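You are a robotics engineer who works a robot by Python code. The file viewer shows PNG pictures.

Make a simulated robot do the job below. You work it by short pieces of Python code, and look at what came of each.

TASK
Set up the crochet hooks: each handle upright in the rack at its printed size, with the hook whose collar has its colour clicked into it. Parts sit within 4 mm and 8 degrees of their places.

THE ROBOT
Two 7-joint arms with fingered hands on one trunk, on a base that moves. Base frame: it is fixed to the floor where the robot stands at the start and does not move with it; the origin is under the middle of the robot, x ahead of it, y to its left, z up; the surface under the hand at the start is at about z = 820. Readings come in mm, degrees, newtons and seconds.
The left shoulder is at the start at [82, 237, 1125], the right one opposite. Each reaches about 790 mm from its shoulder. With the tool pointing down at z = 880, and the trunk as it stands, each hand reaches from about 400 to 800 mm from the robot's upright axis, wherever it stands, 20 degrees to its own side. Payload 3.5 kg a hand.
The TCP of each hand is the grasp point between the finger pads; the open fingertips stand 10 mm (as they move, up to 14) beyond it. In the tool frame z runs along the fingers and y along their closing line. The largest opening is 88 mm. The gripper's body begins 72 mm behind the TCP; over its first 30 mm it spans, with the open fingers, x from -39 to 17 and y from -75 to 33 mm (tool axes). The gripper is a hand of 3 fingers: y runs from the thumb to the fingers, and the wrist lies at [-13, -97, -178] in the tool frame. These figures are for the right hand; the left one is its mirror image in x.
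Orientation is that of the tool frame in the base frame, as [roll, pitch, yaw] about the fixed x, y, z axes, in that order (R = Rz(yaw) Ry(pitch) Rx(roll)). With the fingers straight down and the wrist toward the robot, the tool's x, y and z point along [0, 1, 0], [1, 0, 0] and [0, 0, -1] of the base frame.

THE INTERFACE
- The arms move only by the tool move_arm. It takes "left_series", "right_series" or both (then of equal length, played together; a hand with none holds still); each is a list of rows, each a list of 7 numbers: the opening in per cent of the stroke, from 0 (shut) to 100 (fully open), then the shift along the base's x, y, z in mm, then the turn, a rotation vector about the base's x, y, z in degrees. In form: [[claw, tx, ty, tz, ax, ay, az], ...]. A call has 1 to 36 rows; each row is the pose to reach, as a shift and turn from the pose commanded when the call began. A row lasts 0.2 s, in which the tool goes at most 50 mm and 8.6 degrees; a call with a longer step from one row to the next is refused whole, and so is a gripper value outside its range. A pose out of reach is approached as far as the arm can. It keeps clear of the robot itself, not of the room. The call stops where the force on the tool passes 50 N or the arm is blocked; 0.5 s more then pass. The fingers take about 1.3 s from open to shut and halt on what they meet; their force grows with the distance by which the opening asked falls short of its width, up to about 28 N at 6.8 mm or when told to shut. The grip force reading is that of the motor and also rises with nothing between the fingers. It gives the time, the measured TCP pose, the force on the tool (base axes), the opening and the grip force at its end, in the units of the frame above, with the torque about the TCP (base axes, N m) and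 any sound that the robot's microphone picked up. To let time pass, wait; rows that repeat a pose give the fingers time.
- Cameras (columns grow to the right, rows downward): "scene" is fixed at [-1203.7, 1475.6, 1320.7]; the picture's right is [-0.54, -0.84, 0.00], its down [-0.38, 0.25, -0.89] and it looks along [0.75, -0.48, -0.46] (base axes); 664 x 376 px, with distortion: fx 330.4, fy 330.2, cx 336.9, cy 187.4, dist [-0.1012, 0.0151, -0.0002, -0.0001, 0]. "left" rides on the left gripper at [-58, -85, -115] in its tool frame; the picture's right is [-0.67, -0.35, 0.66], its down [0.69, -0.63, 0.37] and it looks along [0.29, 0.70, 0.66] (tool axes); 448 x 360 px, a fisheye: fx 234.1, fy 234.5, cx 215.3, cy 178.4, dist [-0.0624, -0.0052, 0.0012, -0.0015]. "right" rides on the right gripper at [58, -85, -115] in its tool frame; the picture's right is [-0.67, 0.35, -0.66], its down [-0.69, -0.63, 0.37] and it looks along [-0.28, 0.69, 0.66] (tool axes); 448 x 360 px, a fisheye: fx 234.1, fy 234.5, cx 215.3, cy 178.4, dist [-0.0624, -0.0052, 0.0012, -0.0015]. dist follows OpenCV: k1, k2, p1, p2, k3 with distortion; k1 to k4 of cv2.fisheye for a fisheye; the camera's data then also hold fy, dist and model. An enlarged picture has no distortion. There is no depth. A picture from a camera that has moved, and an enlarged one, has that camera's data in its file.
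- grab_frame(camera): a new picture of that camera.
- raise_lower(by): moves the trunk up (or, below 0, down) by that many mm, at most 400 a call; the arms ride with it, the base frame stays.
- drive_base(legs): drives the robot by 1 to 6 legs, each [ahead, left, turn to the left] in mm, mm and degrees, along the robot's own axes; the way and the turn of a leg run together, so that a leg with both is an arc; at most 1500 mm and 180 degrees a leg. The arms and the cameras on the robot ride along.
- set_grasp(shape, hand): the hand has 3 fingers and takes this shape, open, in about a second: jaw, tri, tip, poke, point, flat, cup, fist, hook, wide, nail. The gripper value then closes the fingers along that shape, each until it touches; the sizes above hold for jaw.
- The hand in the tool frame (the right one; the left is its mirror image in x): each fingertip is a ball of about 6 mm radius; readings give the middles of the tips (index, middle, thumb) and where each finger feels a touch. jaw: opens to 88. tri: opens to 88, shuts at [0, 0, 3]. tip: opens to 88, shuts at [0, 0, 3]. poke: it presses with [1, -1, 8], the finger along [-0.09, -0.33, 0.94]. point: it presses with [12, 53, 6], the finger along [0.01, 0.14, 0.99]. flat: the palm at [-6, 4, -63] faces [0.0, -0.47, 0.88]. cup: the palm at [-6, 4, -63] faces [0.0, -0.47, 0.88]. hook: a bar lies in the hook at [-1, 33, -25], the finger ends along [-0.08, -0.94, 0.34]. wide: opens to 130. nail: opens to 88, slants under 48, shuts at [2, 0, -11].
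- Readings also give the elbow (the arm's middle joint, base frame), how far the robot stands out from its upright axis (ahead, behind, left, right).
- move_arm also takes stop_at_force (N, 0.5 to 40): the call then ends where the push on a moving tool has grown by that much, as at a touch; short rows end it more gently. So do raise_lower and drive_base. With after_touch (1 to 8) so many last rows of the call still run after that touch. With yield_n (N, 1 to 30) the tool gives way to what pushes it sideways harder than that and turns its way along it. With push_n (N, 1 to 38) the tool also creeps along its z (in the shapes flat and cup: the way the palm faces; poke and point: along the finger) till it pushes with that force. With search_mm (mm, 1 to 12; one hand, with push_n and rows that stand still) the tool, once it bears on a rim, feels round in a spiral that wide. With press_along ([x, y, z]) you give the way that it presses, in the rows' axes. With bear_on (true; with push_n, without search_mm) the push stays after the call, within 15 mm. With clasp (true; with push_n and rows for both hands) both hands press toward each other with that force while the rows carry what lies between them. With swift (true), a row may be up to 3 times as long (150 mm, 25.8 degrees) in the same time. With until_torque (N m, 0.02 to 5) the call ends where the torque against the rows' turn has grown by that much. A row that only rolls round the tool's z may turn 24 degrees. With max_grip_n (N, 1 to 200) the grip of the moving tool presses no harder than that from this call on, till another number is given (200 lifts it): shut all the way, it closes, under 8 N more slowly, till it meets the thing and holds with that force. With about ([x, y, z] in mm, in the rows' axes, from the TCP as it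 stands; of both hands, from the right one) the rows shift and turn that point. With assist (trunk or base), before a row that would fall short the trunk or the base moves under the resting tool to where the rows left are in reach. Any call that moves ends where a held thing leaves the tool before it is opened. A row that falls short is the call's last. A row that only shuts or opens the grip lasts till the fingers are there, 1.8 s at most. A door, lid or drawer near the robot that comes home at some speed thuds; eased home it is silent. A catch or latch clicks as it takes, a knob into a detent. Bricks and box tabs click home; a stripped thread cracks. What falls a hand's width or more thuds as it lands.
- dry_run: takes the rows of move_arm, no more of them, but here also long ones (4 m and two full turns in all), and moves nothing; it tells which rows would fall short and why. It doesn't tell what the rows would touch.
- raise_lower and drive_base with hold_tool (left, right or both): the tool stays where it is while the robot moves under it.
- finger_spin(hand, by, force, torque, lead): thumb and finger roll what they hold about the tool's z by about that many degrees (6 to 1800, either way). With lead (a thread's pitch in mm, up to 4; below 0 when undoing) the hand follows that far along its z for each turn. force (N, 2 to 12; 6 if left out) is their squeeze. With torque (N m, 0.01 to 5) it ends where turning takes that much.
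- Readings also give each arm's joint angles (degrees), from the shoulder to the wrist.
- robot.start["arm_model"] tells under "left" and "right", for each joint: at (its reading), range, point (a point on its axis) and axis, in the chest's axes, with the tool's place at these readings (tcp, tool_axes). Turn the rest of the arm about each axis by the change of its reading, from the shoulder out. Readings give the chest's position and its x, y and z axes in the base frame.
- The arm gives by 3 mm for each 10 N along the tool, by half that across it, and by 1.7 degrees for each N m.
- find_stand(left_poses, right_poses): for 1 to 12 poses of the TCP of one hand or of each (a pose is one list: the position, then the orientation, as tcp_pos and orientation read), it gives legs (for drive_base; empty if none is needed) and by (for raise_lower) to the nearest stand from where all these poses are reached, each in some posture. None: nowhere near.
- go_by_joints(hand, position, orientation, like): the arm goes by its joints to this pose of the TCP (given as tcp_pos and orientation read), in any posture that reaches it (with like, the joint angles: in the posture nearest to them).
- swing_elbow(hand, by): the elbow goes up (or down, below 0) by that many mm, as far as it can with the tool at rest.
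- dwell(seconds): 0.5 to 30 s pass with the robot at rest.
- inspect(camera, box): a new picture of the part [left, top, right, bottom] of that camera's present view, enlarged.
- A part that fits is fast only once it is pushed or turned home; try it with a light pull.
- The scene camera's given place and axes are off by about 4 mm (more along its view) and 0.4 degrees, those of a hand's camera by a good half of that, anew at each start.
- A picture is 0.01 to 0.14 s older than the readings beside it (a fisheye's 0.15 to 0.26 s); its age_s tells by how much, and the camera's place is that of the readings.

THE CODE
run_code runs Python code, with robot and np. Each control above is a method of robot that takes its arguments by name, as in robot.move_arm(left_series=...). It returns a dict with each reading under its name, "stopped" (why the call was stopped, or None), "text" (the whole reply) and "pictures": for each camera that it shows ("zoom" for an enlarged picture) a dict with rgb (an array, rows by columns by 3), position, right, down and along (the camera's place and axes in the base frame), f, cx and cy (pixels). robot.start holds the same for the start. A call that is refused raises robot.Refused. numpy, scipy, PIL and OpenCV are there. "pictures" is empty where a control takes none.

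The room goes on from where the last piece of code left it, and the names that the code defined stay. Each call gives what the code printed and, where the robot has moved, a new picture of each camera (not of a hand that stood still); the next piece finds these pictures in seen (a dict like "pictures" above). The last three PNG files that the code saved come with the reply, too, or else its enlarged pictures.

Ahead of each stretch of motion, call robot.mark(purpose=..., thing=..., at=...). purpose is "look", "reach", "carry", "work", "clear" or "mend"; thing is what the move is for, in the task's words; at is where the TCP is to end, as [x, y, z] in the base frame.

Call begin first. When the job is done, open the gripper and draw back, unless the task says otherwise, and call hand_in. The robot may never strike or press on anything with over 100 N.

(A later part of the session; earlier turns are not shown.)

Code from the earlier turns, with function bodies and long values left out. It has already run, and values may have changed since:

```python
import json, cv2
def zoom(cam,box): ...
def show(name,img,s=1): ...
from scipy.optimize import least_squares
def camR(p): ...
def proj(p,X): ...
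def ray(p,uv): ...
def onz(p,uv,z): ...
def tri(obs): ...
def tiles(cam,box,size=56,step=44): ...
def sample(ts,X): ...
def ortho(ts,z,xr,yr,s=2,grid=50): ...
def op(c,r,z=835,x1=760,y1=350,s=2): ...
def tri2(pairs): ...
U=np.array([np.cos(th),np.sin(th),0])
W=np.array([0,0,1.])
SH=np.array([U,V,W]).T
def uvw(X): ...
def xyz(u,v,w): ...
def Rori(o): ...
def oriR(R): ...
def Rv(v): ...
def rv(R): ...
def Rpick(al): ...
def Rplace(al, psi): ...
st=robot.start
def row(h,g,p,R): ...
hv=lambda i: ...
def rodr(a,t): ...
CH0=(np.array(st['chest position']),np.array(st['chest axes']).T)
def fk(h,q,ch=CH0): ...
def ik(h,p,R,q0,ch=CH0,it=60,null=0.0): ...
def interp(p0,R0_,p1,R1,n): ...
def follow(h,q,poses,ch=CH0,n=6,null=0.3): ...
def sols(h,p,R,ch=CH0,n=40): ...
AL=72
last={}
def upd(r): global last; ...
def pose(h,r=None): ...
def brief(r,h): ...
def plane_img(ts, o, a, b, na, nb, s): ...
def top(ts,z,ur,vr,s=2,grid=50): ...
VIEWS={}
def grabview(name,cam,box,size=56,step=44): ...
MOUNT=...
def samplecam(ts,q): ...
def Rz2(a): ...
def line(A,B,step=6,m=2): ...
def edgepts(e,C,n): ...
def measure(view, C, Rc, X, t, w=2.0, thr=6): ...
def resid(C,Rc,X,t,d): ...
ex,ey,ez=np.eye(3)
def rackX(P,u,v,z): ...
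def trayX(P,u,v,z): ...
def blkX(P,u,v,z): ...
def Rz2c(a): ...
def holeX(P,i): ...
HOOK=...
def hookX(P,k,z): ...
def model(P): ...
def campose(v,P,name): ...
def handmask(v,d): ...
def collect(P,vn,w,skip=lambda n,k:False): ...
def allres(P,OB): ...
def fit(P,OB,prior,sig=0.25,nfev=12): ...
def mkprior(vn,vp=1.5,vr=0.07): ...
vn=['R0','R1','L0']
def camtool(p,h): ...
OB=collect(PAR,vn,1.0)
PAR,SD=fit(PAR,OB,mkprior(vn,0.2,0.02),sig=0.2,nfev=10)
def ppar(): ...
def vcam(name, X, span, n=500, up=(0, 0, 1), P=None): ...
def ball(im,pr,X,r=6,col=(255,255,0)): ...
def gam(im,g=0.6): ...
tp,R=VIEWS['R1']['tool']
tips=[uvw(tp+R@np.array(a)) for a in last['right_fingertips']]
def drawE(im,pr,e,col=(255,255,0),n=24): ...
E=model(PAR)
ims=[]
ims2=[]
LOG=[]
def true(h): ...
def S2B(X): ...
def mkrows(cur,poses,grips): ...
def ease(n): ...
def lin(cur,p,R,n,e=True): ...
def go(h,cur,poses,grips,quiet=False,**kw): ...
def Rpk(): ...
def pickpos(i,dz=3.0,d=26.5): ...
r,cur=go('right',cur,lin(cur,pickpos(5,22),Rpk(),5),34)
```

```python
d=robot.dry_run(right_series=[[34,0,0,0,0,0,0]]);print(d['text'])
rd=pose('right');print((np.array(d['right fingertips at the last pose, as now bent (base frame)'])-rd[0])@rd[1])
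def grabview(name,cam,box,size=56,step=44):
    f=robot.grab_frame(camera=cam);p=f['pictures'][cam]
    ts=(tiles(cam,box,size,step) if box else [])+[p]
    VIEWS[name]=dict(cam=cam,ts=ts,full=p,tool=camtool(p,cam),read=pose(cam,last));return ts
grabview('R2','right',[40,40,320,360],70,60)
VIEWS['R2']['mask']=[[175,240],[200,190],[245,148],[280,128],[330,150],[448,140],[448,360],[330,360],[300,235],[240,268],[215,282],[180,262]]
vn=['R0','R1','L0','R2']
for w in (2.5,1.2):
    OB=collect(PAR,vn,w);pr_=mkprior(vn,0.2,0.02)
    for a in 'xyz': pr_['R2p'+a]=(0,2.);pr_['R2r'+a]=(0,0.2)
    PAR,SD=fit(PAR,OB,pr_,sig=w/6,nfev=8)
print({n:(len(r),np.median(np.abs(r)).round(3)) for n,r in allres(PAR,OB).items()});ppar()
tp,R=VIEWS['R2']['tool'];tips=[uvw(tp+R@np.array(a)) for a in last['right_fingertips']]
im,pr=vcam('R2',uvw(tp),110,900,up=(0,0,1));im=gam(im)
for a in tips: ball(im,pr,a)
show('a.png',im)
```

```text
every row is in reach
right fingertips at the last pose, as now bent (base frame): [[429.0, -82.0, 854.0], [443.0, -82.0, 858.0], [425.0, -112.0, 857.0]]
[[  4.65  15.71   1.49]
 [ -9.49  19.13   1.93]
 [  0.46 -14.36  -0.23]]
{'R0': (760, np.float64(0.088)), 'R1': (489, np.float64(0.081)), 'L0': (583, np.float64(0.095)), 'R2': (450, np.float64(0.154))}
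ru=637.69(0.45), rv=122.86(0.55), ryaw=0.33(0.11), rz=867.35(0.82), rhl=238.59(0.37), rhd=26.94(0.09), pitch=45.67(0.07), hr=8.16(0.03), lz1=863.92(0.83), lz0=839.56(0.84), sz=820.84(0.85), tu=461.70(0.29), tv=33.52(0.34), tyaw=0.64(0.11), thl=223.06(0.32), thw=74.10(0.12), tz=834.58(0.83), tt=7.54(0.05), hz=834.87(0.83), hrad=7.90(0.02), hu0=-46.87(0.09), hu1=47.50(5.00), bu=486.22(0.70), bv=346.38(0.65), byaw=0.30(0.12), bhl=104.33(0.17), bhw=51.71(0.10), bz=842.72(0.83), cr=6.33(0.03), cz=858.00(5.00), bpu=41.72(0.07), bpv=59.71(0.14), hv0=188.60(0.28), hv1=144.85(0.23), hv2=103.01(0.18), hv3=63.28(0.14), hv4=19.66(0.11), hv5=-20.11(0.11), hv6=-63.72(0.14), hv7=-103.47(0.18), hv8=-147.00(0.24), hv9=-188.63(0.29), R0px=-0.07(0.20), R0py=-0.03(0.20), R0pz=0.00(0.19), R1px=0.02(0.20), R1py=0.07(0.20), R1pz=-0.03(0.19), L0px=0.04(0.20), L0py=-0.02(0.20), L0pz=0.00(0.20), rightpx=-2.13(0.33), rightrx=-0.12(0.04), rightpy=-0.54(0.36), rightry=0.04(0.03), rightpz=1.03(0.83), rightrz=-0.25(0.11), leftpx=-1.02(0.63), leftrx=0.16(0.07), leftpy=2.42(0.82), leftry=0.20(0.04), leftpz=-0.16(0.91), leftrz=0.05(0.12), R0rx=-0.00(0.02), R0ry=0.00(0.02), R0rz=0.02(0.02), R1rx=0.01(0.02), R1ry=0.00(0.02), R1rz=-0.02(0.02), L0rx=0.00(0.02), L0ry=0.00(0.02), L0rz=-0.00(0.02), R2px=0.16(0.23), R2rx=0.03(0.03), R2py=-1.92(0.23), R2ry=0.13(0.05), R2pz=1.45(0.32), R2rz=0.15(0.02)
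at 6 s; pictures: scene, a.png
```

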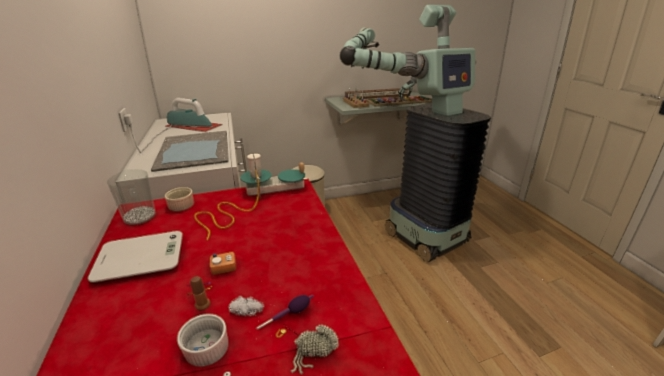

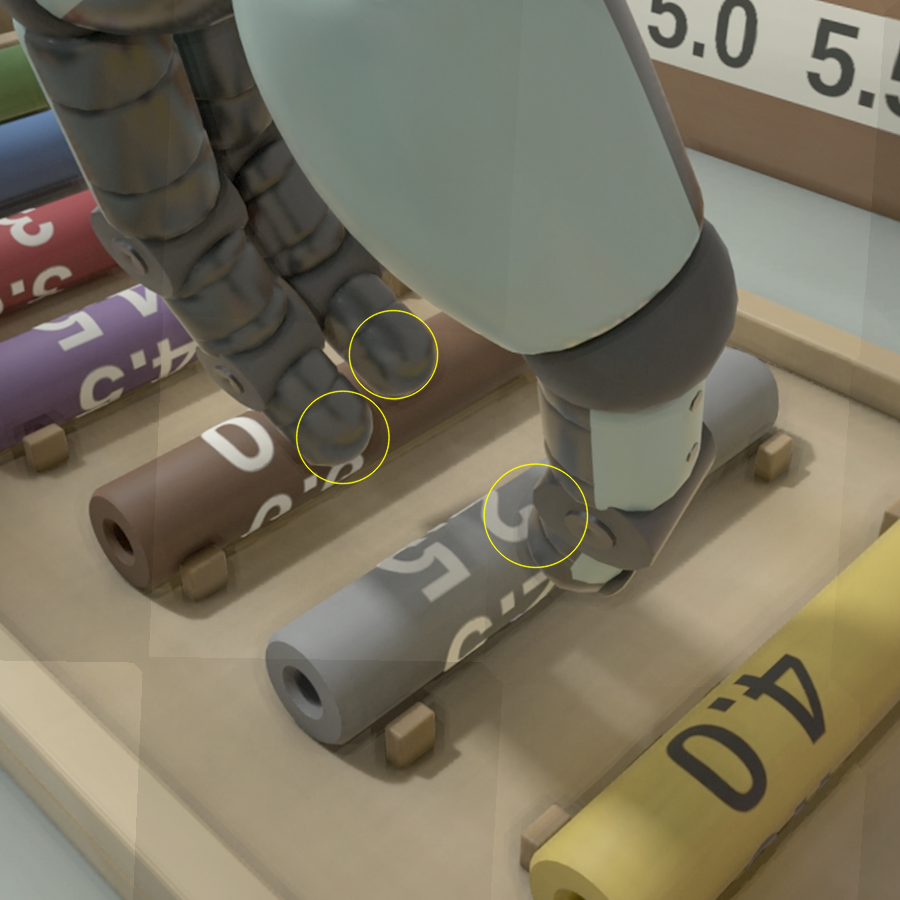

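```python
r=upd(robot.dwell(seconds=0.5));brief(r,'right');print(r['right_fingertips'])
t=true('right');print(uvw(t[0]),uvw(t[0]-pose('right')[0]))
grabview('R3','right',[40,40,320,360],70,60);VIEWS['R3']['mask']=VIEWS['R2']['mask']
vn=['R0','R1','L0','R3']
for w in (2.5,1.2):
    OB=collect(PAR,vn,w);pr_=mkprior(vn,0.2,0.02)
    for a in 'xyz': pr_['R3p'+a]=(0,2.);pr_['R3r'+a]=(0,0.2)
    PAR,SD=fit(PAR,OB,pr_,sig=w/6,nfev=8)
print({n:(len(r),np.median(np.abs(r)).round(3)) for n,r in allres(PAR,OB).items()});print({k:round(v,2) for k,v in PAR.items() if k[:2] in('R3','ri')})
tp,R=VIEWS['R3']['tool'];tips=[uvw(tp+R@np.array(a)) for a in last['right_fingertips']]
im,pr=vcam('R3',uvw(tp),110,900,up=(0,0,1));im=gam(im)
for a in tips: ball(im,pr,a)
show('a.png',im)
```

```text
t 6.2 stop None uvw [439.97  13.9  857.1 ] F [-0.51 -0.03 -0.4 ] T [0.01, 0.0, 0.0] w 30.8 gf 0.1 q [ 78.  67. -82. 131.  60. -49.  29.]
    left_mean force : [0.24, 0.03, 0.18]
    right_mean force : [-0.04, 0.72, 0.37]
[[5.3, 20.6, 2.8], [-9.1, 21.0, 2.5], [0.6, -21.0, 1.4]]
[440.89  13.72 857.56] [ 0.92 -0.18  0.46]
{'R0': (758, np.float64(0.095)), 'R1': (489, np.float64(0.079)), 'L0': (581, np.float64(0.097)), 'R3': (457, np.float64(0.103))}
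{'rightpx': np.float64(-2.11), 'rightrx': np.float64(-0.1), 'rightpy': np.float64(-0.41), 'rightry': np.float64(0.07), 'rightpz': np.float64(0.82), 'rightrz': np.float64(-0.18), 'R3px': np.float64(-0.24), 'R3rx': np.float64(-0.02), 'R3py': np.float64(-1.04), 'R3ry': np.float64(-0.09), 'R3pz': np.float64(0.29), 'R3rz': np.float64(0.12)}
at 6 s; pictures: scene, right, a.png
```

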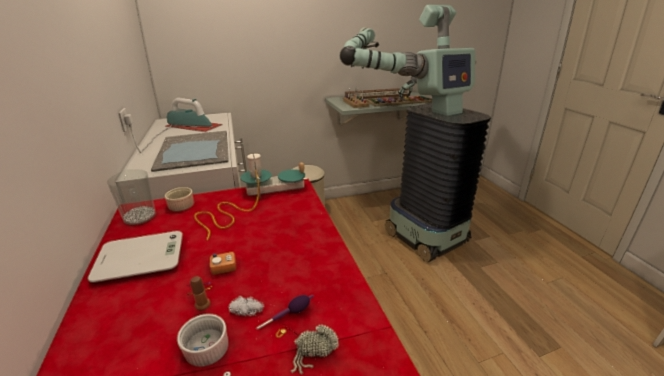

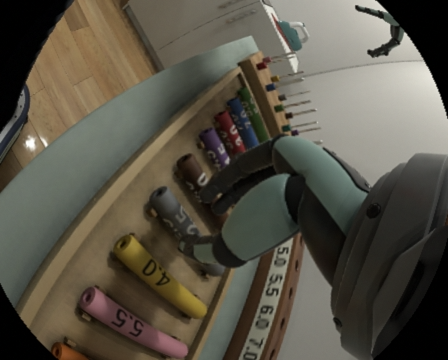

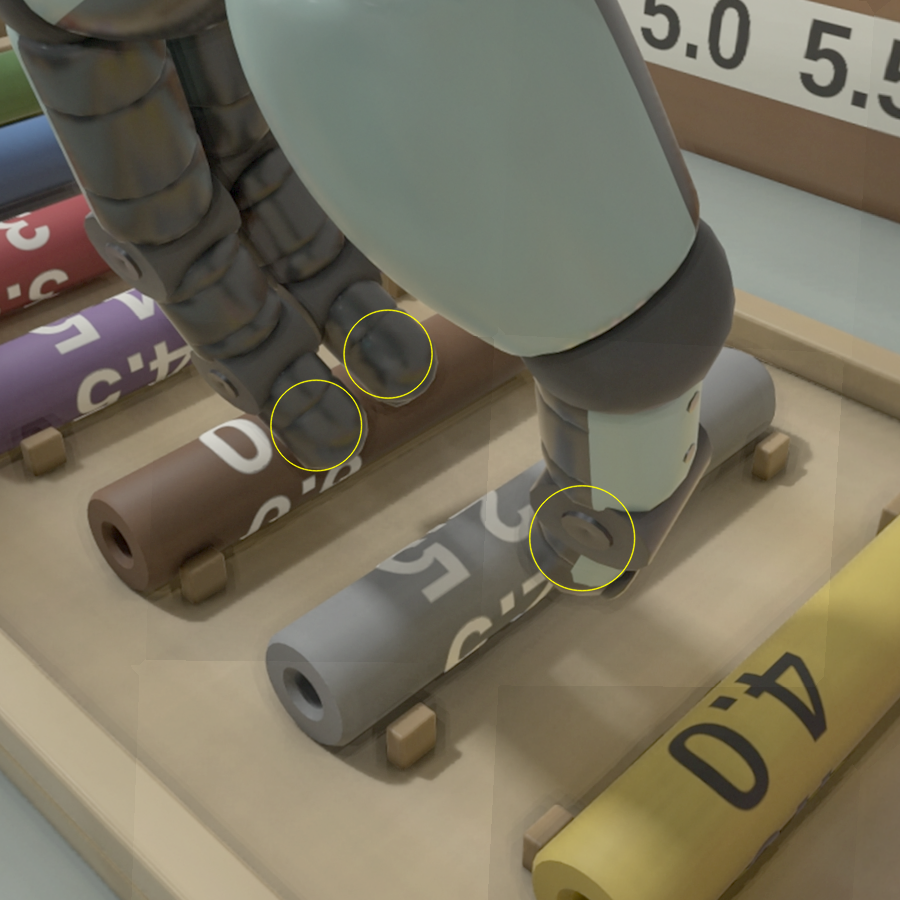

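```python
def viewtool(name,P=None):
    P=P or PAR;v=VIEWS[name];tp,R=v['tool'];g=lambda k:np.array([P.get(k+a,0.) for a in 'xyz'])
    h=v['cam'];R2=Rv(g(name+'r'))@R;m=MOUNT[h][0]+g(h+'p')
    return tp+R@m+g(name+'p')-R2@m,R2
cur=viewtool('R3');print(uvw(cur[0]),uvw(pickpos(5)))
goal=(pickpos(5),Rpk())
r,t=go('right',cur,lin(cur,*goal,3)+[goal],[34,34,34,0],max_grip_n=15)
cur=goal
```

```text
[440.9   12.83 858.  ] [441.51  13.22 838.06]
t 8.8 stop None uvw [439.2   15.66 841.8 ] F [-0.43  4.02  7.4 ] T [0.1, -0.01, -0.02] w 12.9 gf 0.0 q [ 75.  66. -82. 129.  58. -48.  28.]
    right_touch : [[8.5, 12.0, 10.8], None, None]
    right joints allow a turn about the tool's z of : [140.0, -270.0]
   true [440.75  16.86 840.97] true-goal [-0.76  3.64  2.92] [0.39 0.17 0.01] true-read [ 1.54  1.2  -0.83] tips [[4.6, 9.8, 3.7], [-10.5, 8.1, 3.5], [0.4, -19.0, 2.2]]
at 9 s; pictures: scene, right
```

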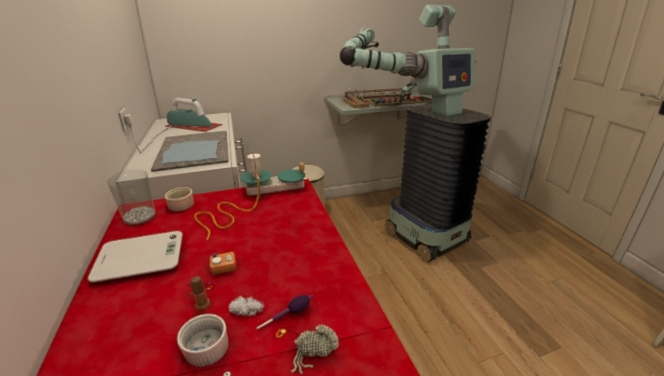

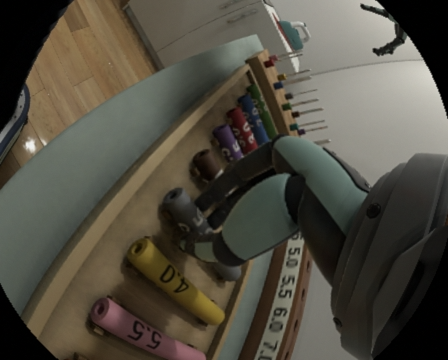

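```python
print(last['text'])
grabview('R4','right',[130,160,270,300],70,60)
tp,R=VIEWS['R4']['tool'];tips=[uvw(tp+R@np.array(a)) for a in last['right_fingertips']]
im,pr=vcam('R4',uvw(tp),90,900,up=(0,0,1));im=gam(im)
for a in tips: ball(im,pr,a)
ball(im,pr,uvw(tp+R@np.array(last['right_touch'][0])),0.6,(255,0,0))
show('a.png',im)
```

```text
t: 8.8
left_tcp_pos: [471.2, 267.9, 1070.7]
left_orientation: [-179.9, 0.1, 90.0]
left_force: [-0.1, -0.7, 0.1]
left_wrist_torque: [0.02, -0.04, -0.01]
left_grip_width: 87.8
left_grasp_force: 0.0
left_shape: jaw
left_fingertips: [[-5.5, 49.2, 1.8], [8.5, 49.9, 2.5], [-0.7, -50.0, 1.1]]
left_joint angles: [70.6, 86.2, -32.5, 126.0, 110.2, -104.2, 90.6]
left_elbow: [215.6, 505.3, 1164.3]
right_tcp_pos: [428.8, -96.3, 841.8]
right_orientation: [179.7, 17.8, 165.8]
right_force: [0.6, 4.0, 7.4]
right_wrist_torque: [0.1, -0.01, -0.02]
right_grip_width: 12.9
right_grasp_force: 0.0
right_shape: jaw
right_fingertips: [[4.6, 9.8, 3.7], [-10.5, 8.1, 3.5], [0.4, -19.0, 2.2]]
right_touch: [[8.5, 12.0, 10.8], -, -]
right_joint angles: [75.2, 65.8, -82.3, 129.0, 57.7, -47.5, 28.0]
right_elbow: [295.1, -450.8, 1097.0]
right joints allow a turn about the tool's z of: [140.0, -270.0]
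trunk travel left (down, up): [-200.0, 255.0]
robot x, y, heading: [-0.6, 2.2, -0.1]
stands out: [534.0, 230.0, 573.0, 517.0]
chest position: [26.4, 0.3, 1118.3]
chest axes: [[0.9844, -0.0002, -0.1759], [0.0, 1.0, -0.0012], [0.1759, 0.0011, 0.9844]]
at 9 s; pictures: a.png
```

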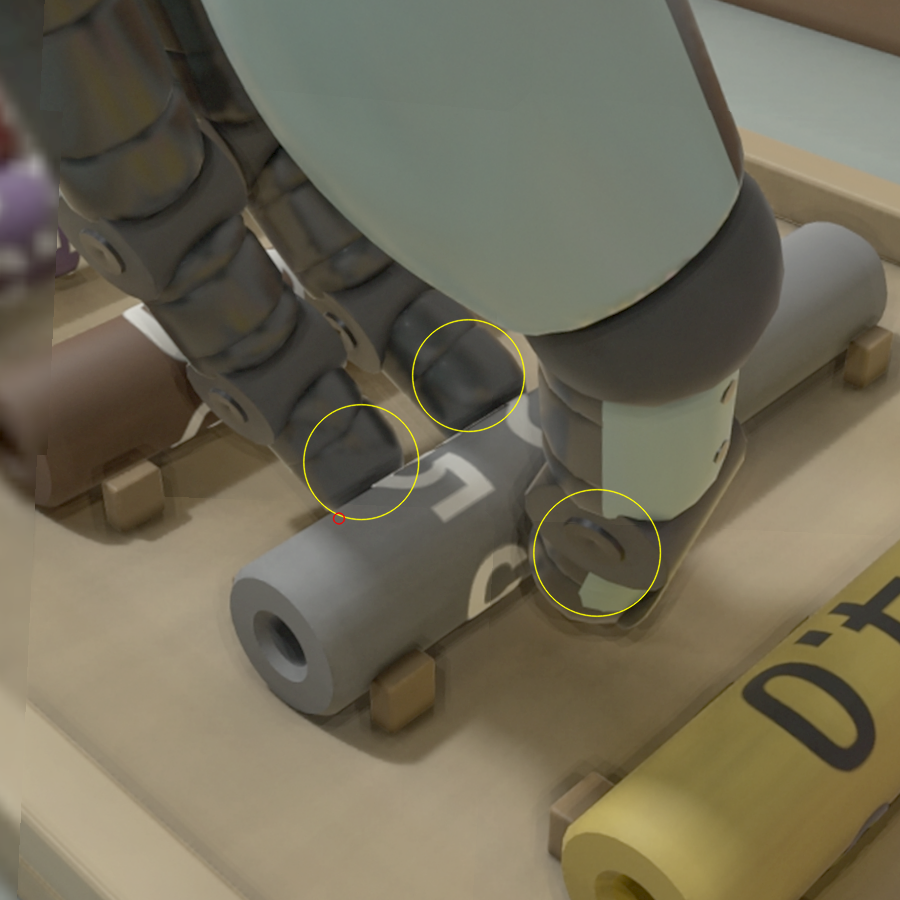

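```python
def localize(name,ws=(3,1.5,1.0),pp=2.,pr=0.25,verbose=True):
    global PAR
    for w in ws:
        OB=collect(PAR,[name],w);pri={}
        for a in 'xyz': pri[name+'p'+a]=(0,pp);pri[name+'r'+a]=(0,pr)
        PAR,sd=fit(PAR,OB,pri,sig=w/6,nfev=8)
    r=allres(PAR,OB)[name];T=viewtool(name)
    if verbose: print(name,len(r),np.median(np.abs(r)).round(3),'dp',np.array([PAR[name+'p'+a] for a in 'xyz']),'dr',np.array([PAR[name+'r'+a] for a in 'xyz']),'sd',np.array([sd[name+'p'+a] for a in 'xyz']),'tcp',uvw(T[0]))
    return T
MASKC=[[175,235],[195,185],[245,148],[280,128],[330,150],[448,140],[448,360],[330,360],[300,235],[240,268],[215,272],[180,258]]
grabview('R4','right',[40,40,320,360],70,60);VIEWS['R4']['mask']=MASKC
T=localize('R4');print('touch',uvw(T[0]+T[1]@np.array(last['right_touch'][0])))
print([uvw(T[0]+T[1]@np.array(a)) for a in last['right_fingertips']], uvw(rv(T[1]@Rpk().T)))
```

```text
R4 369 0.089 dp [ 0.03 -2.36  0.36] dr [-0.05 -0.03  0.1 ] sd [0.07 0.07 0.14] tcp [441.29  14.68 841.34]
touch [436.37  26.7  828.52]
[array([437.93,  24.47, 836.46]), array([452.26,  22.91, 841.28]), array([441.81,  -4.3 , 839.  ])] [0.35 0.13 0.11]
at 9 s; pictures: 255_zoom.png, 256_zoom.png, 257_zoom.png
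```

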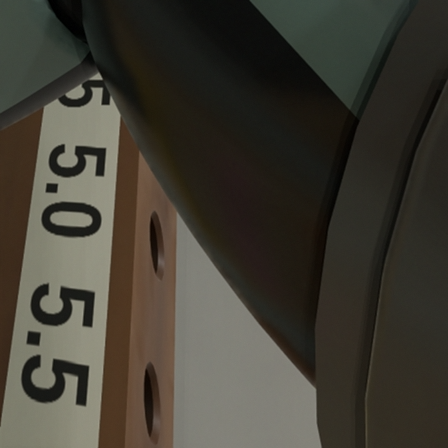

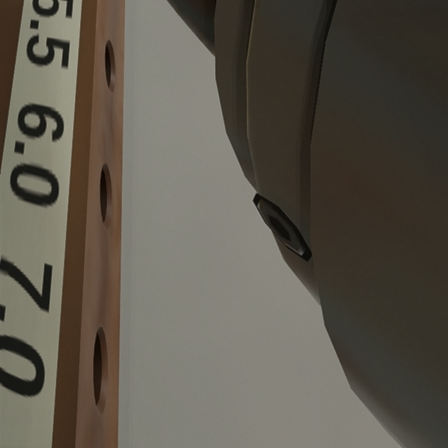

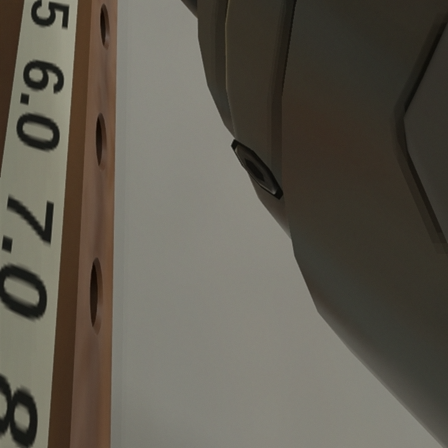

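```python
AL=80
def pickpos(i,dz=6.2,d=26.5): return S2B(trayX(PAR,PAR['hu0']+d,PAR['hv%d'%i],PAR['hz']+dz))
def blank(): show('a.png',np.zeros((8,8,3)))
goal=(pickpos(5),Rpk())
robot.mark(purpose='mend',thing='grey 2.5 handle',at=list(map(float,goal[0])))
mid=lin(cur,goal[0]+[0,0,1.5],goal[1],2)
r,t=go('right',cur,mid+[goal,goal],[27,27,27,0],max_grip_n=15)
cur=goal
grabview('R5','right',[130,160,270,300],70,60)
tp,R=VIEWS['R5']['tool'];tips=[uvw(tp+R@np.array(a)) for a in last['right_fingertips']]
im,pr=vcam('R5',uvw(tp),90,800,up=(0,0,1));im=gam(im)
for a in tips: ball(im,pr,a)
show('a.png',im)
```

```text
t 10.9 stop None uvw [441.89  13.68 842.3 ] F [ 0.81 -1.13  0.6 ] T [-0.03, 0.0, 0.01] w 9.9 gf 15.2 q [ 80.  66. -86. 125.  72. -42.  19.]
    right_touch : [[5.1, 4.7, 2.9], [-8.9, 4.0, 4.9], [0.2, -12.1, 3.7]]
    right joints allow a turn about the tool's z of : [90.0, -250.0]
   true [441.23  13.75 841.72] true-goal [-0.28  0.53  0.46] [-0.27  0.07 -0.01] true-read [-0.67  0.07 -0.58] tips [[5.3, 7.9, 3.3], [-9.3, 8.2, 3.2], [0.0, -15.6, 3.4]]
at 11 s; pictures: scene, right, a.png
```

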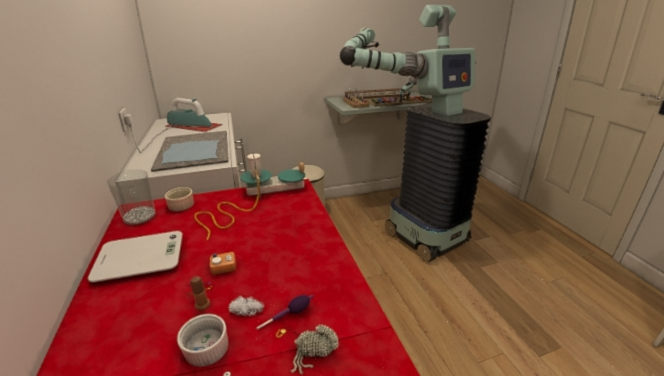

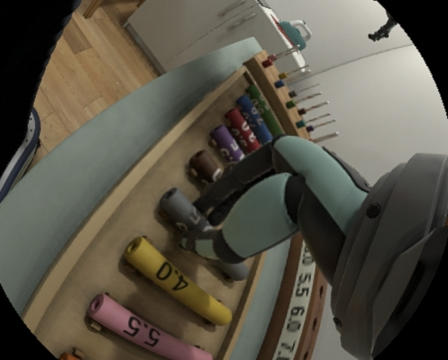

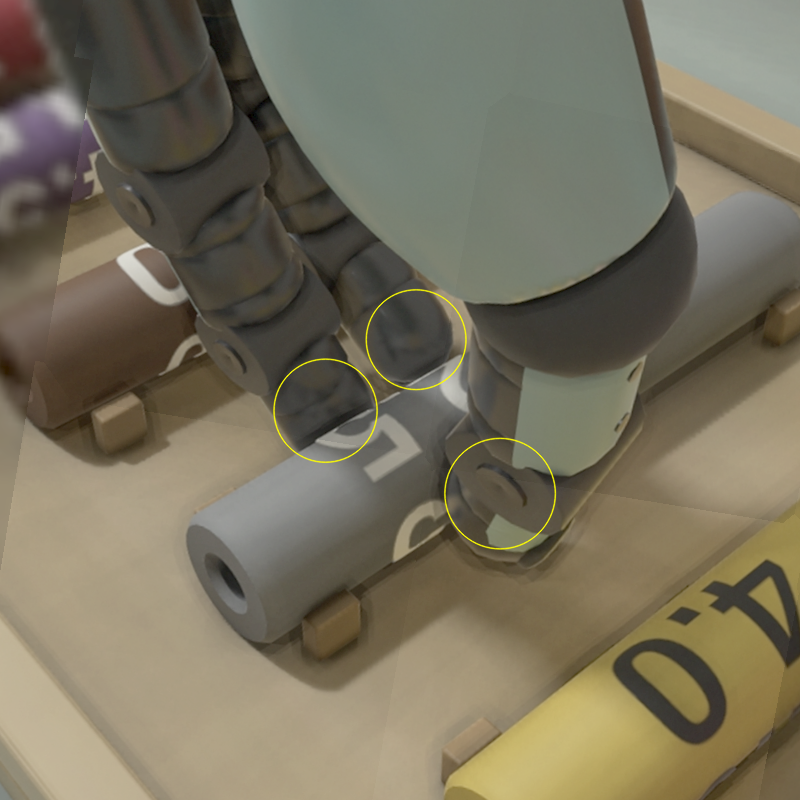

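```python
def camintool(h):
    g=lambda k:np.array([PAR.get(k+a,0.) for a in 'xyz'])
    return MOUNT[h][0]+g(h+'p'),MOUNT[h][1]@Rv(g(h+'r')).T
def vcam2(view,C,Rc,X,span,n=500,up=(0,0,1)):
    X=np.asarray(X,float);d=X-C;D=np.linalg.norm(d);d/=D
    a=np.cross(d,up);a/=np.linalg.norm(a);b=np.cross(d,a);s=n/span
    g=(np.arange(n)-n/2)/s;Q=X+g[None,:,None]*a+g[:,None,None]*b
    im=samplecam(view['ts'],(Q-C)@Rc.T)[0].clip(0,255).astype(np.uint8)
    def pr(Y):
        q=np.asarray(Y,float)-C;k=D/(q@d);return np.stack([(q@a)*k*s+n/2,(q@b)*k*s+n/2],-1)
    def un(uv):
        r=X+(uv[0]-n/2)/s*a+(uv[1]-n/2)/s*b-C;return C,r/np.linalg.norm(r)
    pr.C=C;pr.un=un;pr.s=s;pr.D=D
    return np.ascontiguousarray(im),pr
def genfit(views,efun,x0,sd,ws=(3,1.5,0.8),thr=6):
    # views: list of (view,C,Rc); efun(x,j)-> list of (edge,n)
    x=np.array(x0,float);x0=x.copy()
    def XT(x,j,C):
        L=[edgepts(e,C,n) for e,n in efun(x,j)];return np.vstack([a for a,b in L]),np.vstack([b for a,b in L])
    for w in ws:
        obs=[]
        for j,(v,C,Rc) in enumerate(views):
            X,t=XT(x,j,C);d,ok,so=measure(v,C,Rc,X,t,w,thr);obs.append((d,ok))
        def rs(x):
            out=[]
            for j,(v,C,Rc) in enumerate(views):
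                X,t=XT(x,j,C);d,ok=obs[j];out.append(resid(C,Rc,X[ok],t[ok],d[ok]))
            return np.concatenate(out)
        def f(x):
            r=rs(x)/(w/5);return np.r_[np.sign(r)*np.sqrt(np.log1p(r*r)),(x-x0)/np.array(sd)]
        s=least_squares(f,x,max_nfev=30,x_scale='jac');x=s.x
    r=rs(x);return x,np.sqrt(np.diag(np.linalg.inv(s.jac.T@s.jac))),(len(r),float(np.median(np.abs(r)).round(3)))
HL=95.;HR=7.9
def hframe(x):
    # x: socket end centre (tool frame), slopes y and z of the axis toward the tail
    d=np.array([-1,x[3],x[4]]);d/=np.linalg.norm(d);a=np.cross([0,0,1.],d);a/=np.linalg.norm(a);b=np.cross(d,a)
    return np.array(x[:3]),d,-a,-b
def hedges(x,j=0):
    o,d,a,b=hframe(x);E=[]
    for s in(1,-1):
        E+=[(('l',o+1.5*d,o+11*d,s*HR),8)]
    E+=[(('l',o+74*d,o+90*d,HR),8),(('l',o+74*d,o+90*d,-HR),8)]
    E+=[(('c',o,a,b,HR-0.1,0,360),30),(('c',o,a,b,x[5],0,360),16)]
    return E
def inhand(name,x0,draw=True):
    C,Rc=camintool('right');v=VIEWS[name]
    x,sd,q=genfit([(v,C,Rc)],hedges,x0,[3,3,2,.08,.08,.1])
    o,d,a,b=hframe(x);print('inhand',x.round(3).tolist(),sd,q,'tail',o+HL*d,'at x=-2',o+d*((-2-o[0])/d[0]))
    im,pr=vcam2(v,C,Rc,o+35*d,100,700,up=[0,0,-1]);im=gam(im)
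    for e,n in hedges(x): drawE(im,pr,e,n=n)
    drawE(im,pr,('c',o+(HL-2.5)*d,a,b,HR,0,360),(255,0,0));drawE(im,pr,('c',o+HL*d,a,b,HR-2.5,0,360),(255,0,0))
    return x,im
r=upd(robot.dwell(seconds=0.5));print(r['right_touch'],r['right_fingertips'],r['right_mean force'])
grabview('R5','right',[40,40,320,360],70,60);VIEWS['R5']['mask']=MASKC;VIEWS['R5']['gone']=['hs5','he5']
T=localize('R5');print(uvw(goal[0]),uvw(rv(T[1]@goal[1].T)))
o=(S2B(trayX(PAR,PAR['hu0'],PAR['hv5'],PAR['hz']))-T[0])@T[1];d=(Rv([0,0,PAR['tyaw']])@U)@T[1];print('before grip',o,d/-d[0])
x,im=inhand('R5',[o[0],o[1]-1.5,o[2],d[1]/-d[0],d[2]/-d[0],3.9]);show('a.png',im)
```

```text
[[4.4, 3.2, 4.1], [-9.0, 3.7, 5.0], [-0.3, -11.4, 4.0]] [[3.6, 7.3, 2.7], [-10.1, 6.9, 3.6], [0.0, -15.6, 3.4]] [0.08, -0.42, 1.8]
R5 356 0.081 dp [ 1.02 -0.93  1.03] dr [-0.01 -0.04  0.14] sd [0.07 0.07 0.13] tcp [441.81  13.2  843.21]
[441.51  13.22 841.26] [-0.28  0.01  0.17]
before grip [27.81  0.15  3.38] [-1.   -0.    0.18]
inhand [28.282, -2.443, 2.361, -0.023, 0.145, 3.831] [0.13 0.39 0.52 0.   0.   0.07] (73, 0.088) tail [-65.72  -4.6   15.95] at x=-2 [-2.   -3.14  6.74]
at 11 s; pictures: scene, a.png
```

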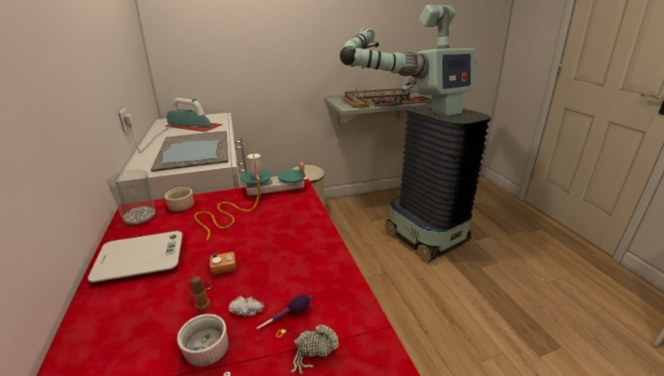

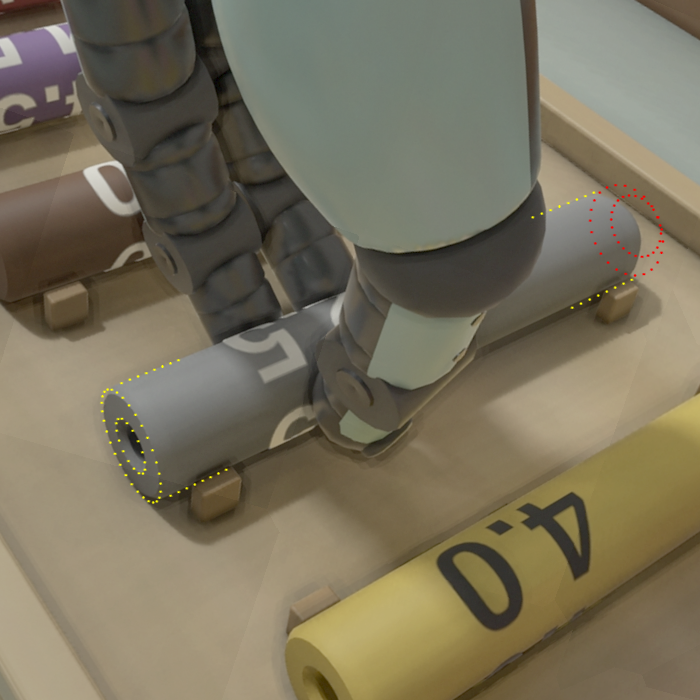

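```python
# handle length from the tray views
views=[(VIEWS[n],)+campose(VIEWS[n],PAR,n) for n in ('R1','R3','R0')]
def te(x,j):
    return [(('c',trayX(PAR,PAR['hu0']+x[0],PAR['hv%d'%i],PAR['hz']),ey,ez,7.9,55,125),6) for i in (6,7,8)]
print(genfit(views,te,[92.4],[3]))
HS=92.4
def hedges(x,j=0):
    o,d,a,b=hframe(x);E=[];C=camintool('right')[0]
    for s in(1,-1):
        E+=[(('l',o+1.5*d,o+11*d,s*HR),8)]
    E+=[(('l',o+76*d,o+88*d,HR),8),(('l',o+76*d,o+88*d,-HR),8)]
    E+=[(('c',o,a,b,HR-0.1,0,360),30),(('c',o,a,b,x[5],0,360),16)]
    c=C-o;c-=d*(c@d);c/=np.linalg.norm(c)
    E+=[(('c',o+HS*d,c,np.cross(d,c),HR,-50,50),10)]
    return E
def inhand(name,x0,ws=(3,1.5,0.8)):
    C,Rc=camintool('right');v=VIEWS[name]
    x,sd,q=genfit([(v,C,Rc)],hedges,x0,[2,2,2,.08,.08,.1],ws)
    o,d,a,b=hframe(x);print('inhand',x.round(3).tolist(),sd,q,'tail',o+HL*d,'at x=-2',o+d*((-2-o[0])/d[0]))
    im,pr=vcam2(v,C,Rc,o+35*d,100,700,up=[0,0,-1]);im=gam(im)
    for e,n in hedges(x): drawE(im,pr,e,n=n)
    return x,im
x,im=inhand('R5',[27.8,-1.5,3.4,-0.0,0.176,3.85]);show('a.png',im);XH=x
```

```text
(array([91.55]), array([0.07]), (34, 0.241))
inhand [27.624, -0.473, 5.078, -0.004, 0.165, 3.814] [0.12 0.35 0.49 0.   0.   0.06] (82, 0.124) tail [-66.12  -0.86  20.5 ] at x=-2 [-2.   -0.6   9.95]
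at 11 s; pictures: a.png
```

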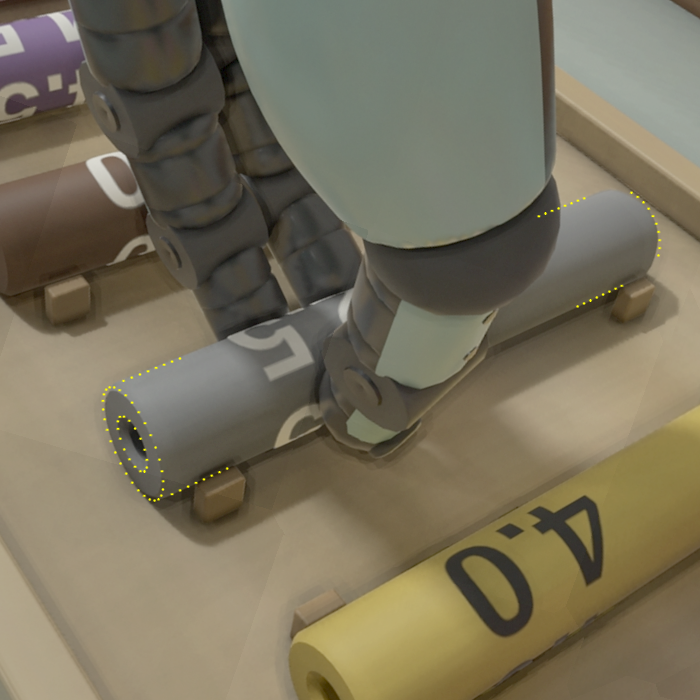

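```python
HS=91.55
def avgtool(name):
    v=VIEWS[name];a=camtool(v['full'],v['cam']);b=v['read']
    v['tool']=((a[0]+b[0])/2,Rv(rv(b[1]@a[1].T)/2)@a[1])
vn=['R0','R1','L0','R3','R4','R5']
VIEWS['R4']['gone']=['hs5','he5']
for n in vn:
    T=viewtool(n);avgtool(n);tp,R=VIEWS[n]['tool'];h=VIEWS[n]['cam'];m=camintool(h)[0]
    for a,b in zip('xyz',T[0]+T[1]@m-tp-R@m): PAR[n+'p'+a]=b
    for a,b in zip('xyz',rv(T[1]@R.T)): PAR[n+'r'+a]=b
def gprior(vn):
    p=mkprior(vn,0.9,0.1);p['rightpy']=(-2.8,0.3);p['rightpz']=(-1.0,0.3);p['rightpx']=(-1.2,1.0);return p
OB=collect(PAR,vn,1.0);PAR,SD=fit(PAR,OB,gprior(vn),sig=0.2,nfev=15)
print({n:(len(r),np.median(np.abs(r)).round(3)) for n,r in allres(PAR,OB).items()});ppar()
XH,im=inhand('R5',[28.6,-3.6,2,-0.0,0.17,3.85])
for n in('R3','R4','R5'): print(n,uvw(viewtool(n)[0]))
T=viewtool('R5');o,d,a,b=hframe(XH);print(uvw(T[0]+T[1]@o),uvw(T[0]+T[1]@(o+91*d)),trayX(PAR,PAR['hu0'],PAR['hv5'],PAR['hz']))
tp,R=np.zeros(3),np.eye(3);C,Rc=camintool('right')
ims=[]
for n,tips in(('R1',st['right_fingertips']),('R3',[[5.3,20.6,2.8],[-9.1,21,2.5],[.6,-21,1.4]]),('R5',last['right_fingertips'])):
    tips=np.array(tips);im,pr=vcam2(VIEWS[n],C,Rc,tips[:2].mean(0),45,440,up=[0,0,-1]);im=gam(im,.5)
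    for a in tips: ball(im,pr,a)
    ims.append(im)
show('a.png',np.hstack(ims))
```

```text
{'R0': (747, np.float64(0.109)), 'R1': (486, np.float64(0.069)), 'L0': (579, np.float64(0.116)), 'R3': (415, np.float64(0.07)), 'R4': (364, np.float64(0.065)), 'R5': (355, np.float64(0.062))}
ru=636.11(0.93), rv=121.64(0.86), ryaw=0.24(0.14), rz=868.21(0.59), rhl=238.93(0.61), rhd=26.59(0.10), pitch=45.74(0.12), hr=8.15(0.03), lz1=864.00(0.59), lz0=840.00(0.63), sz=820.46(0.66), tu=459.45(0.65), tv=32.44(0.54), tyaw=0.54(0.14), thl=223.30(0.56), thw=74.15(0.19), tz=835.87(0.63), tt=7.52(0.04), hz=836.09(0.63), hrad=7.90(0.03), hu0=-46.87(0.13), hu1=47.50(5.00), bu=484.55(1.04), bv=345.64(1.09), byaw=0.20(0.14), bhl=104.42(0.27), bhw=51.79(0.14), bz=843.99(0.62), cr=6.33(0.03), cz=858.00(5.00), bpu=41.75(0.11), bpv=59.78(0.18), hv0=188.82(0.48), hv1=145.02(0.38), hv2=103.11(0.28), hv3=63.34(0.19), hv4=19.64(0.13), hv5=-20.18(0.13), hv6=-63.85(0.19), hv7=-103.65(0.27), hv8=-147.21(0.38), hv9=-188.87(0.48), R0px=-0.10(0.62), R0py=-0.41(0.61), R0pz=-0.56(0.65), R1px=0.81(0.43), R1py=0.83(0.42), R1pz=-0.44(0.40), L0px=0.19(0.81), L0py=-0.26(0.82), L0pz=0.47(0.80), rightpx=-1.40(0.62), rightrx=-0.11(0.06), rightpy=-2.72(0.28), rightry=0.07(0.05), rightpz=-0.92(0.29), rightrz=-0.21(0.13), leftpx=-0.74(1.06), leftrx=0.24(0.11), leftpy=0.54(1.04), leftry=0.22(0.10), leftpz=-1.30(0.95), leftrz=0.10(0.15), R0rx=0.01(0.05), R0ry=0.08(0.06), R0rz=-0.03(0.05), R1rx=0.05(0.05), R1ry=0.07(0.05), R1rz=-0.02(0.05), L0rx=0.04(0.09), L0ry=0.04(0.09), L0rz=-0.02(0.09), R2px=0.16(0.00), R2rx=0.03(0.00), R2py=-1.92(0.00), R2ry=0.13(0.00), R2pz=1.45(0.00), R2rz=0.15(0.00), R3px=-0.59(0.42), R3rx=0.03(0.05), R3py=0.09(0.42), R3ry=-0.05(0.05), R3pz=0.29(0.42), R3rz=0.02(0.05), R4px=0.13(0.42), R4rx=0.03(0.05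), R4py=-0.72(0.42), R4ry=-0.02(0.05), R4pz=-0.38(0.43), R4rz=0.04(0.05), R5px=-0.29(0.43), R5rx=-0.03(0.05), R5py=0.61(0.42), R5ry=-0.02(0.05), R5pz=0.33(0.42), R5rz=0.05(0.05)
inhand [28.471, -2.957, 3.045, -0.007, 0.16, 3.816] [0.11 0.32 0.45 0.   0.   0.06] (83, 0.096) tail [-65.34  -3.65  18.01] at x=-2 [-2.   -3.18  7.91]
R3 [439.88  13.85 857.76]
R4 [440.24  15.71 841.07]
R5 [440.59  14.2  842.75]
[413.11  10.88 834.84] [504.1   11.3  836.25] [412.77  11.82 836.09]
at 11 s; pictures: a.png
```

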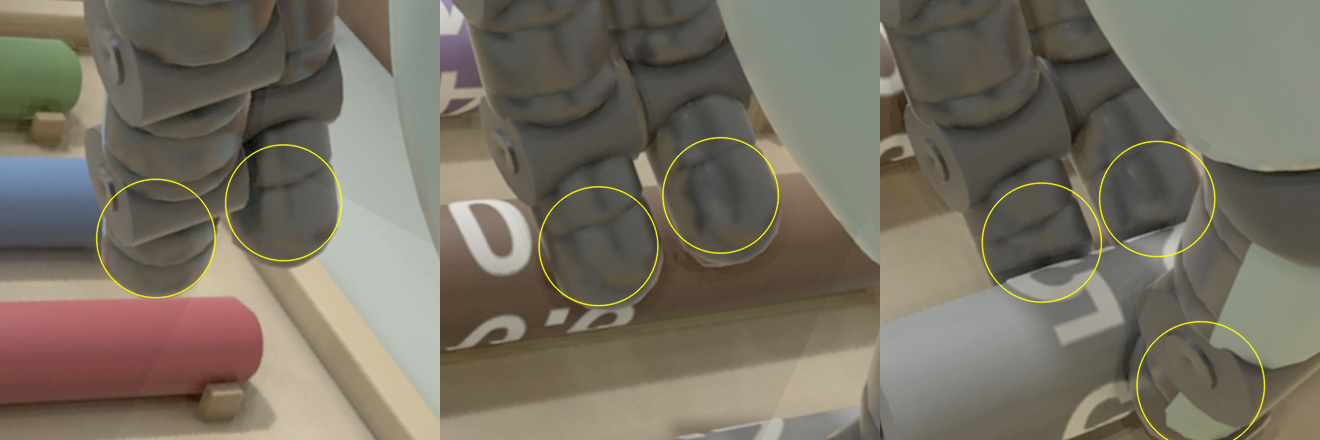

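```python
def align(a,b):
    a=a/np.linalg.norm(a);b=b/np.linalg.norm(b);c=np.cross(a,b);s=np.linalg.norm(c)
    return np.eye(3) if s<1e-9 else Rv(c/s*np.degrees(np.arctan2(s,a@b)))
def placepose(x,i,h,psi=95):
    # tail h mm over the rack's top, axis upright over hole i
    o,d,a,b=hframe(x);R=Rplace(AL,psi);R=align(R@d,-W)@R
    return S2B(holeX(PAR,i))+[0,0,h]-R@(o+HL*d),R
HL=94.
def sstep(s,a,b):
    t=np.clip((s-a)/(b-a),0,1);return 0.45*t+0.55*(3*t*t-2*t**3)
def bez(c,s):
    from math import comb
    n=len(c)-1;return sum(comb(n,k)*((1-s)**(n-k)*s**k)[:,None]*np.array(c[k],float) for k in range(n+1))
def flow(A,B,ctrl,rot=(0.1,0.92),vmax=38,wmax=8.0,v0=9,v1=6,acc=11):
    # Bezier path from pose A to pose B, timed within the row limits, slow at both ends
    s=np.linspace(0,1,801);Pp=bez([A[0]]+list(ctrl)+[B[0]],s);w=rv(B[1]@A[1].T);f=sstep(s,*rot)
    dl=np.linalg.norm(np.diff(Pp,axis=0),axis=1);L=np.r_[0,np.cumsum(dl)];Lm=(L[1:]+L[:-1])/2
    vv=np.minimum(vmax,np.minimum(np.sqrt((v0/2)**2+2*acc*Lm),np.sqrt((v1/2)**2+2*acc*0.7*(L[-1]-Lm))))
    dt=np.maximum(dl/vv,np.diff(f)*np.linalg.norm(w)/wmax);T=np.r_[0,np.cumsum(dt)];n=int(np.ceil(T[-1]))
    ss=np.interp(np.arange(1,n+1)*T[-1]/n,T,s)
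    return [(p,Rv(w*k)@A[1]) for p,k in zip(bez([A[0]]+list(ctrl)+[B[0]],ss),sstep(ss,*rot))]
SPH=[((5,14,3),9),((-9,14,3),9),((0,-16,3),9),((-2,30,-22),17),((-2,38,-50),20),((-2,15,-75),24),((2,-36,-25),13),((2,-38,-55),19),((-13,-38,-100),28),((-13,-64,-134),42),((-13,-97,-178),48),((58,-85,-115),28)]
placed=set();hooked=set();blockleft=set(HOOK)
def boxes():
    B={'shelf':((355,-215,790),(735,440,820.5)),'tray':((385,-191,820),(535,257,844)),'rack':((609,-118,820),(664,362,868.5)),'wall':((729,-900,0),(900,900,2000)),'block':((380,294,820),(590,398,844))}
    for k in blockleft:
        c=hookX(PAR,k,0);B['hook_'+k]=((c[0]-5,c[1]-5,844),(c[0]+5,c[1]+5,913))
    for i in placed:
        c=holeX(PAR,i);B['handle%d'%i]=((c[0]-8,c[1]-8,868),(c[0]+8,c[1]+8,995 if i in hooked else 926))
    return B
def clearance(h,poses,extra=[],q0=None,ch=CH0,top=6,skip=()):
    res={};B=boxes();q=np.array(q0 if q0 is not None else last[h+'_joint angles'],float);mm=99;ee=0
    for k,(p,R) in enumerate(poses):
        S=[('s%d'%j,p+R@(np.array(c)*[1 if h=='right' else -1,1,1]),r) for j,(c,r) in enumerate(SPH)]+[('x%d'%j,p+R@np.array(c),r) for j,(c,r) in enumerate(extra)]
        q,e,mg,P=ik(h,p,R,q,ch,it=14,null=0.15);mm=min(mm,mg);ee=max(ee,e)
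        S+=[('arm%d'%j,P[3]+(P[5]-P[3])*j/4,48) for j in range(4)]
        for n,X,r in S:
            X=uvw(X)
            for b,(lo,hi) in B.items():
                d=np.linalg.norm(X-np.clip(X,lo,hi))-r
                if (n,b) not in res or d<res[n,b][0]: res[n,b]=(d,k)
    print(len(poses),'rows; margin %.0f err %.1f;'%(mm,ee),[(n,b,round(d),k) for (n,b),(d,k) in sorted(res.items(),key=lambda a:a[1][0]) if not any(s_ in n+':'+b for s_ in skip)][:top]);return q
def carrypath(cur,x,i,h=12,psi=95):
    B=placepose(x,i,h,psi);return flow(cur,B,[cur[0]+[0,0,110],B[0]+[0,0,45]-25*U],rot=(0.05,0.9))
def held(x):
    o,d,a,b=hframe(x);return [(o+(HL-6)*d,8),(o+6*d,8)]
T=viewtool('R5');cur=(T[0]-[0,0,.5],T[1])
path=carrypath(cur,XH,0)
clearance('right',path[3:],held(XH),top=10)
print([uvw(p).round().tolist() for p,R in path])
print(robot.dry_run(right_series=mkrows(cur,path+[placepose(XH,0,-40)],[0]*40))['text'])
```

```text
16 rows; margin 26 err 0.0; [('x0', 'rack', 10, 15), ('s4', 'wall', 28, 15), ('x0', 'hook_orange', 34, 12), ('x0', 'tray', 35, 0), ('s6', 'hook_orange', 41, 15), ('s3', 'wall', 41, 15), ('s5', 'wall', 45, 15), ('s9', 'rack', 47, 15), ('s2', 'hook_orange', 47, 12), ('s2', 'tray', 47, 0)]
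[[441.0, 15.0, 852.0], [445.0, 21.0, 870.0], [453.0, 36.0, 891.0], [464.0, 54.0, 906.0], [474.0, 73.0, 918.0], [485.0, 92.0, 927.0], [497.0, 111.0, 936.0], [509.0, 131.0, 942.0], [521.0, 151.0, 948.0], [533.0, 171.0, 953.0], [545.0, 191.0, 958.0], [558.0, 212.0, 961.0], [571.0, 233.0, 963.0], [585.0, 253.0, 965.0], [599.0, 274.0, 965.0], [613.0, 295.0, 963.0], [626.0, 311.0, 958.0], [635.0, 319.0, 952.0], [639.0, 320.0, 947.0]]
every row is in reach
right fingertips at the last pose, as now bent (base frame): [[707.0, 149.0, 897.0], [707.0, 147.0, 883.0], [685.0, 153.0, 893.0]]
at 11 s; pictures: scene
```

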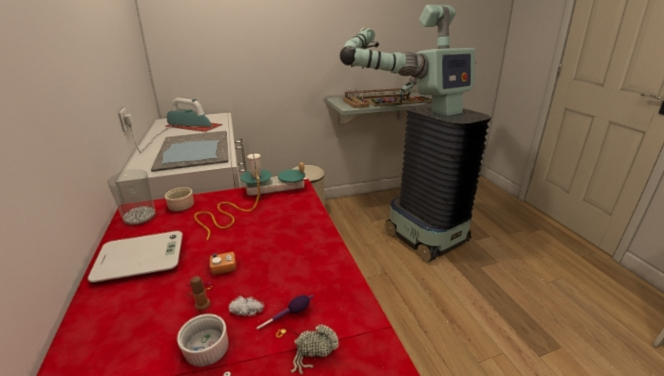

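```python
robot.mark(purpose='carry',thing='grey 2.5 handle',at=list(map(float,placepose(XH,0,-38)[0])))
r,t=go('right',cur,path,0)
cur=path[-1]
r=upd(robot.dwell(seconds=0.5));print(r['right_touch'],r['right_fingertips'],r['right_mean force'],r['right_elbow'])
grabview('P0','right',[40,100,340,360],70,60);avgtool('P0');VIEWS['P0']['mask']=MASKC;VIEWS['P0']['gone']=['hs5','he5']
x,im=inhand('P0',XH);show('a.png',im)
```

```text
t 14.3 stop stopped in row 13 (right hand): the held thing left the tool; the commanded pose is now the measured one uvw [552.34 203.11 960.7 ] F [0.75 0.3  0.6 ] T [0.02, 0.01, 0.05] w 0.0 gf 5.4 q [ 77.  44. -69.  90.  73. -16.  64.]
    right joints allow a turn about the tool's z of : [130.0, 0.0]
    stopped in row 13 (right hand) : the held thing left the tool; the commanded pose is now the measured one
   true [552.13 202.96 961.49] true-goal [ -86.92 -117.3    14.9 ] [-23.25 -24.74  22.98] true-read [-0.21 -0.14  0.79] tips [[5.2, 2.7, 4.4], [-8.6, 2.1, 3.5], [0.7, -7.5, 2.8]]
Traceback (most recent call last):
  File "code26", line 5, in <module>
    r=upd(robot.dwell(seconds=0.5));print(r['right_touch'],r['right_fingertips'],r['right_mean force'],r['right_elbow'])
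                                          ~^^^^^^^^^^^^^^^
KeyError: 'right_touch'
at 15 s; pictures: scene, right
```

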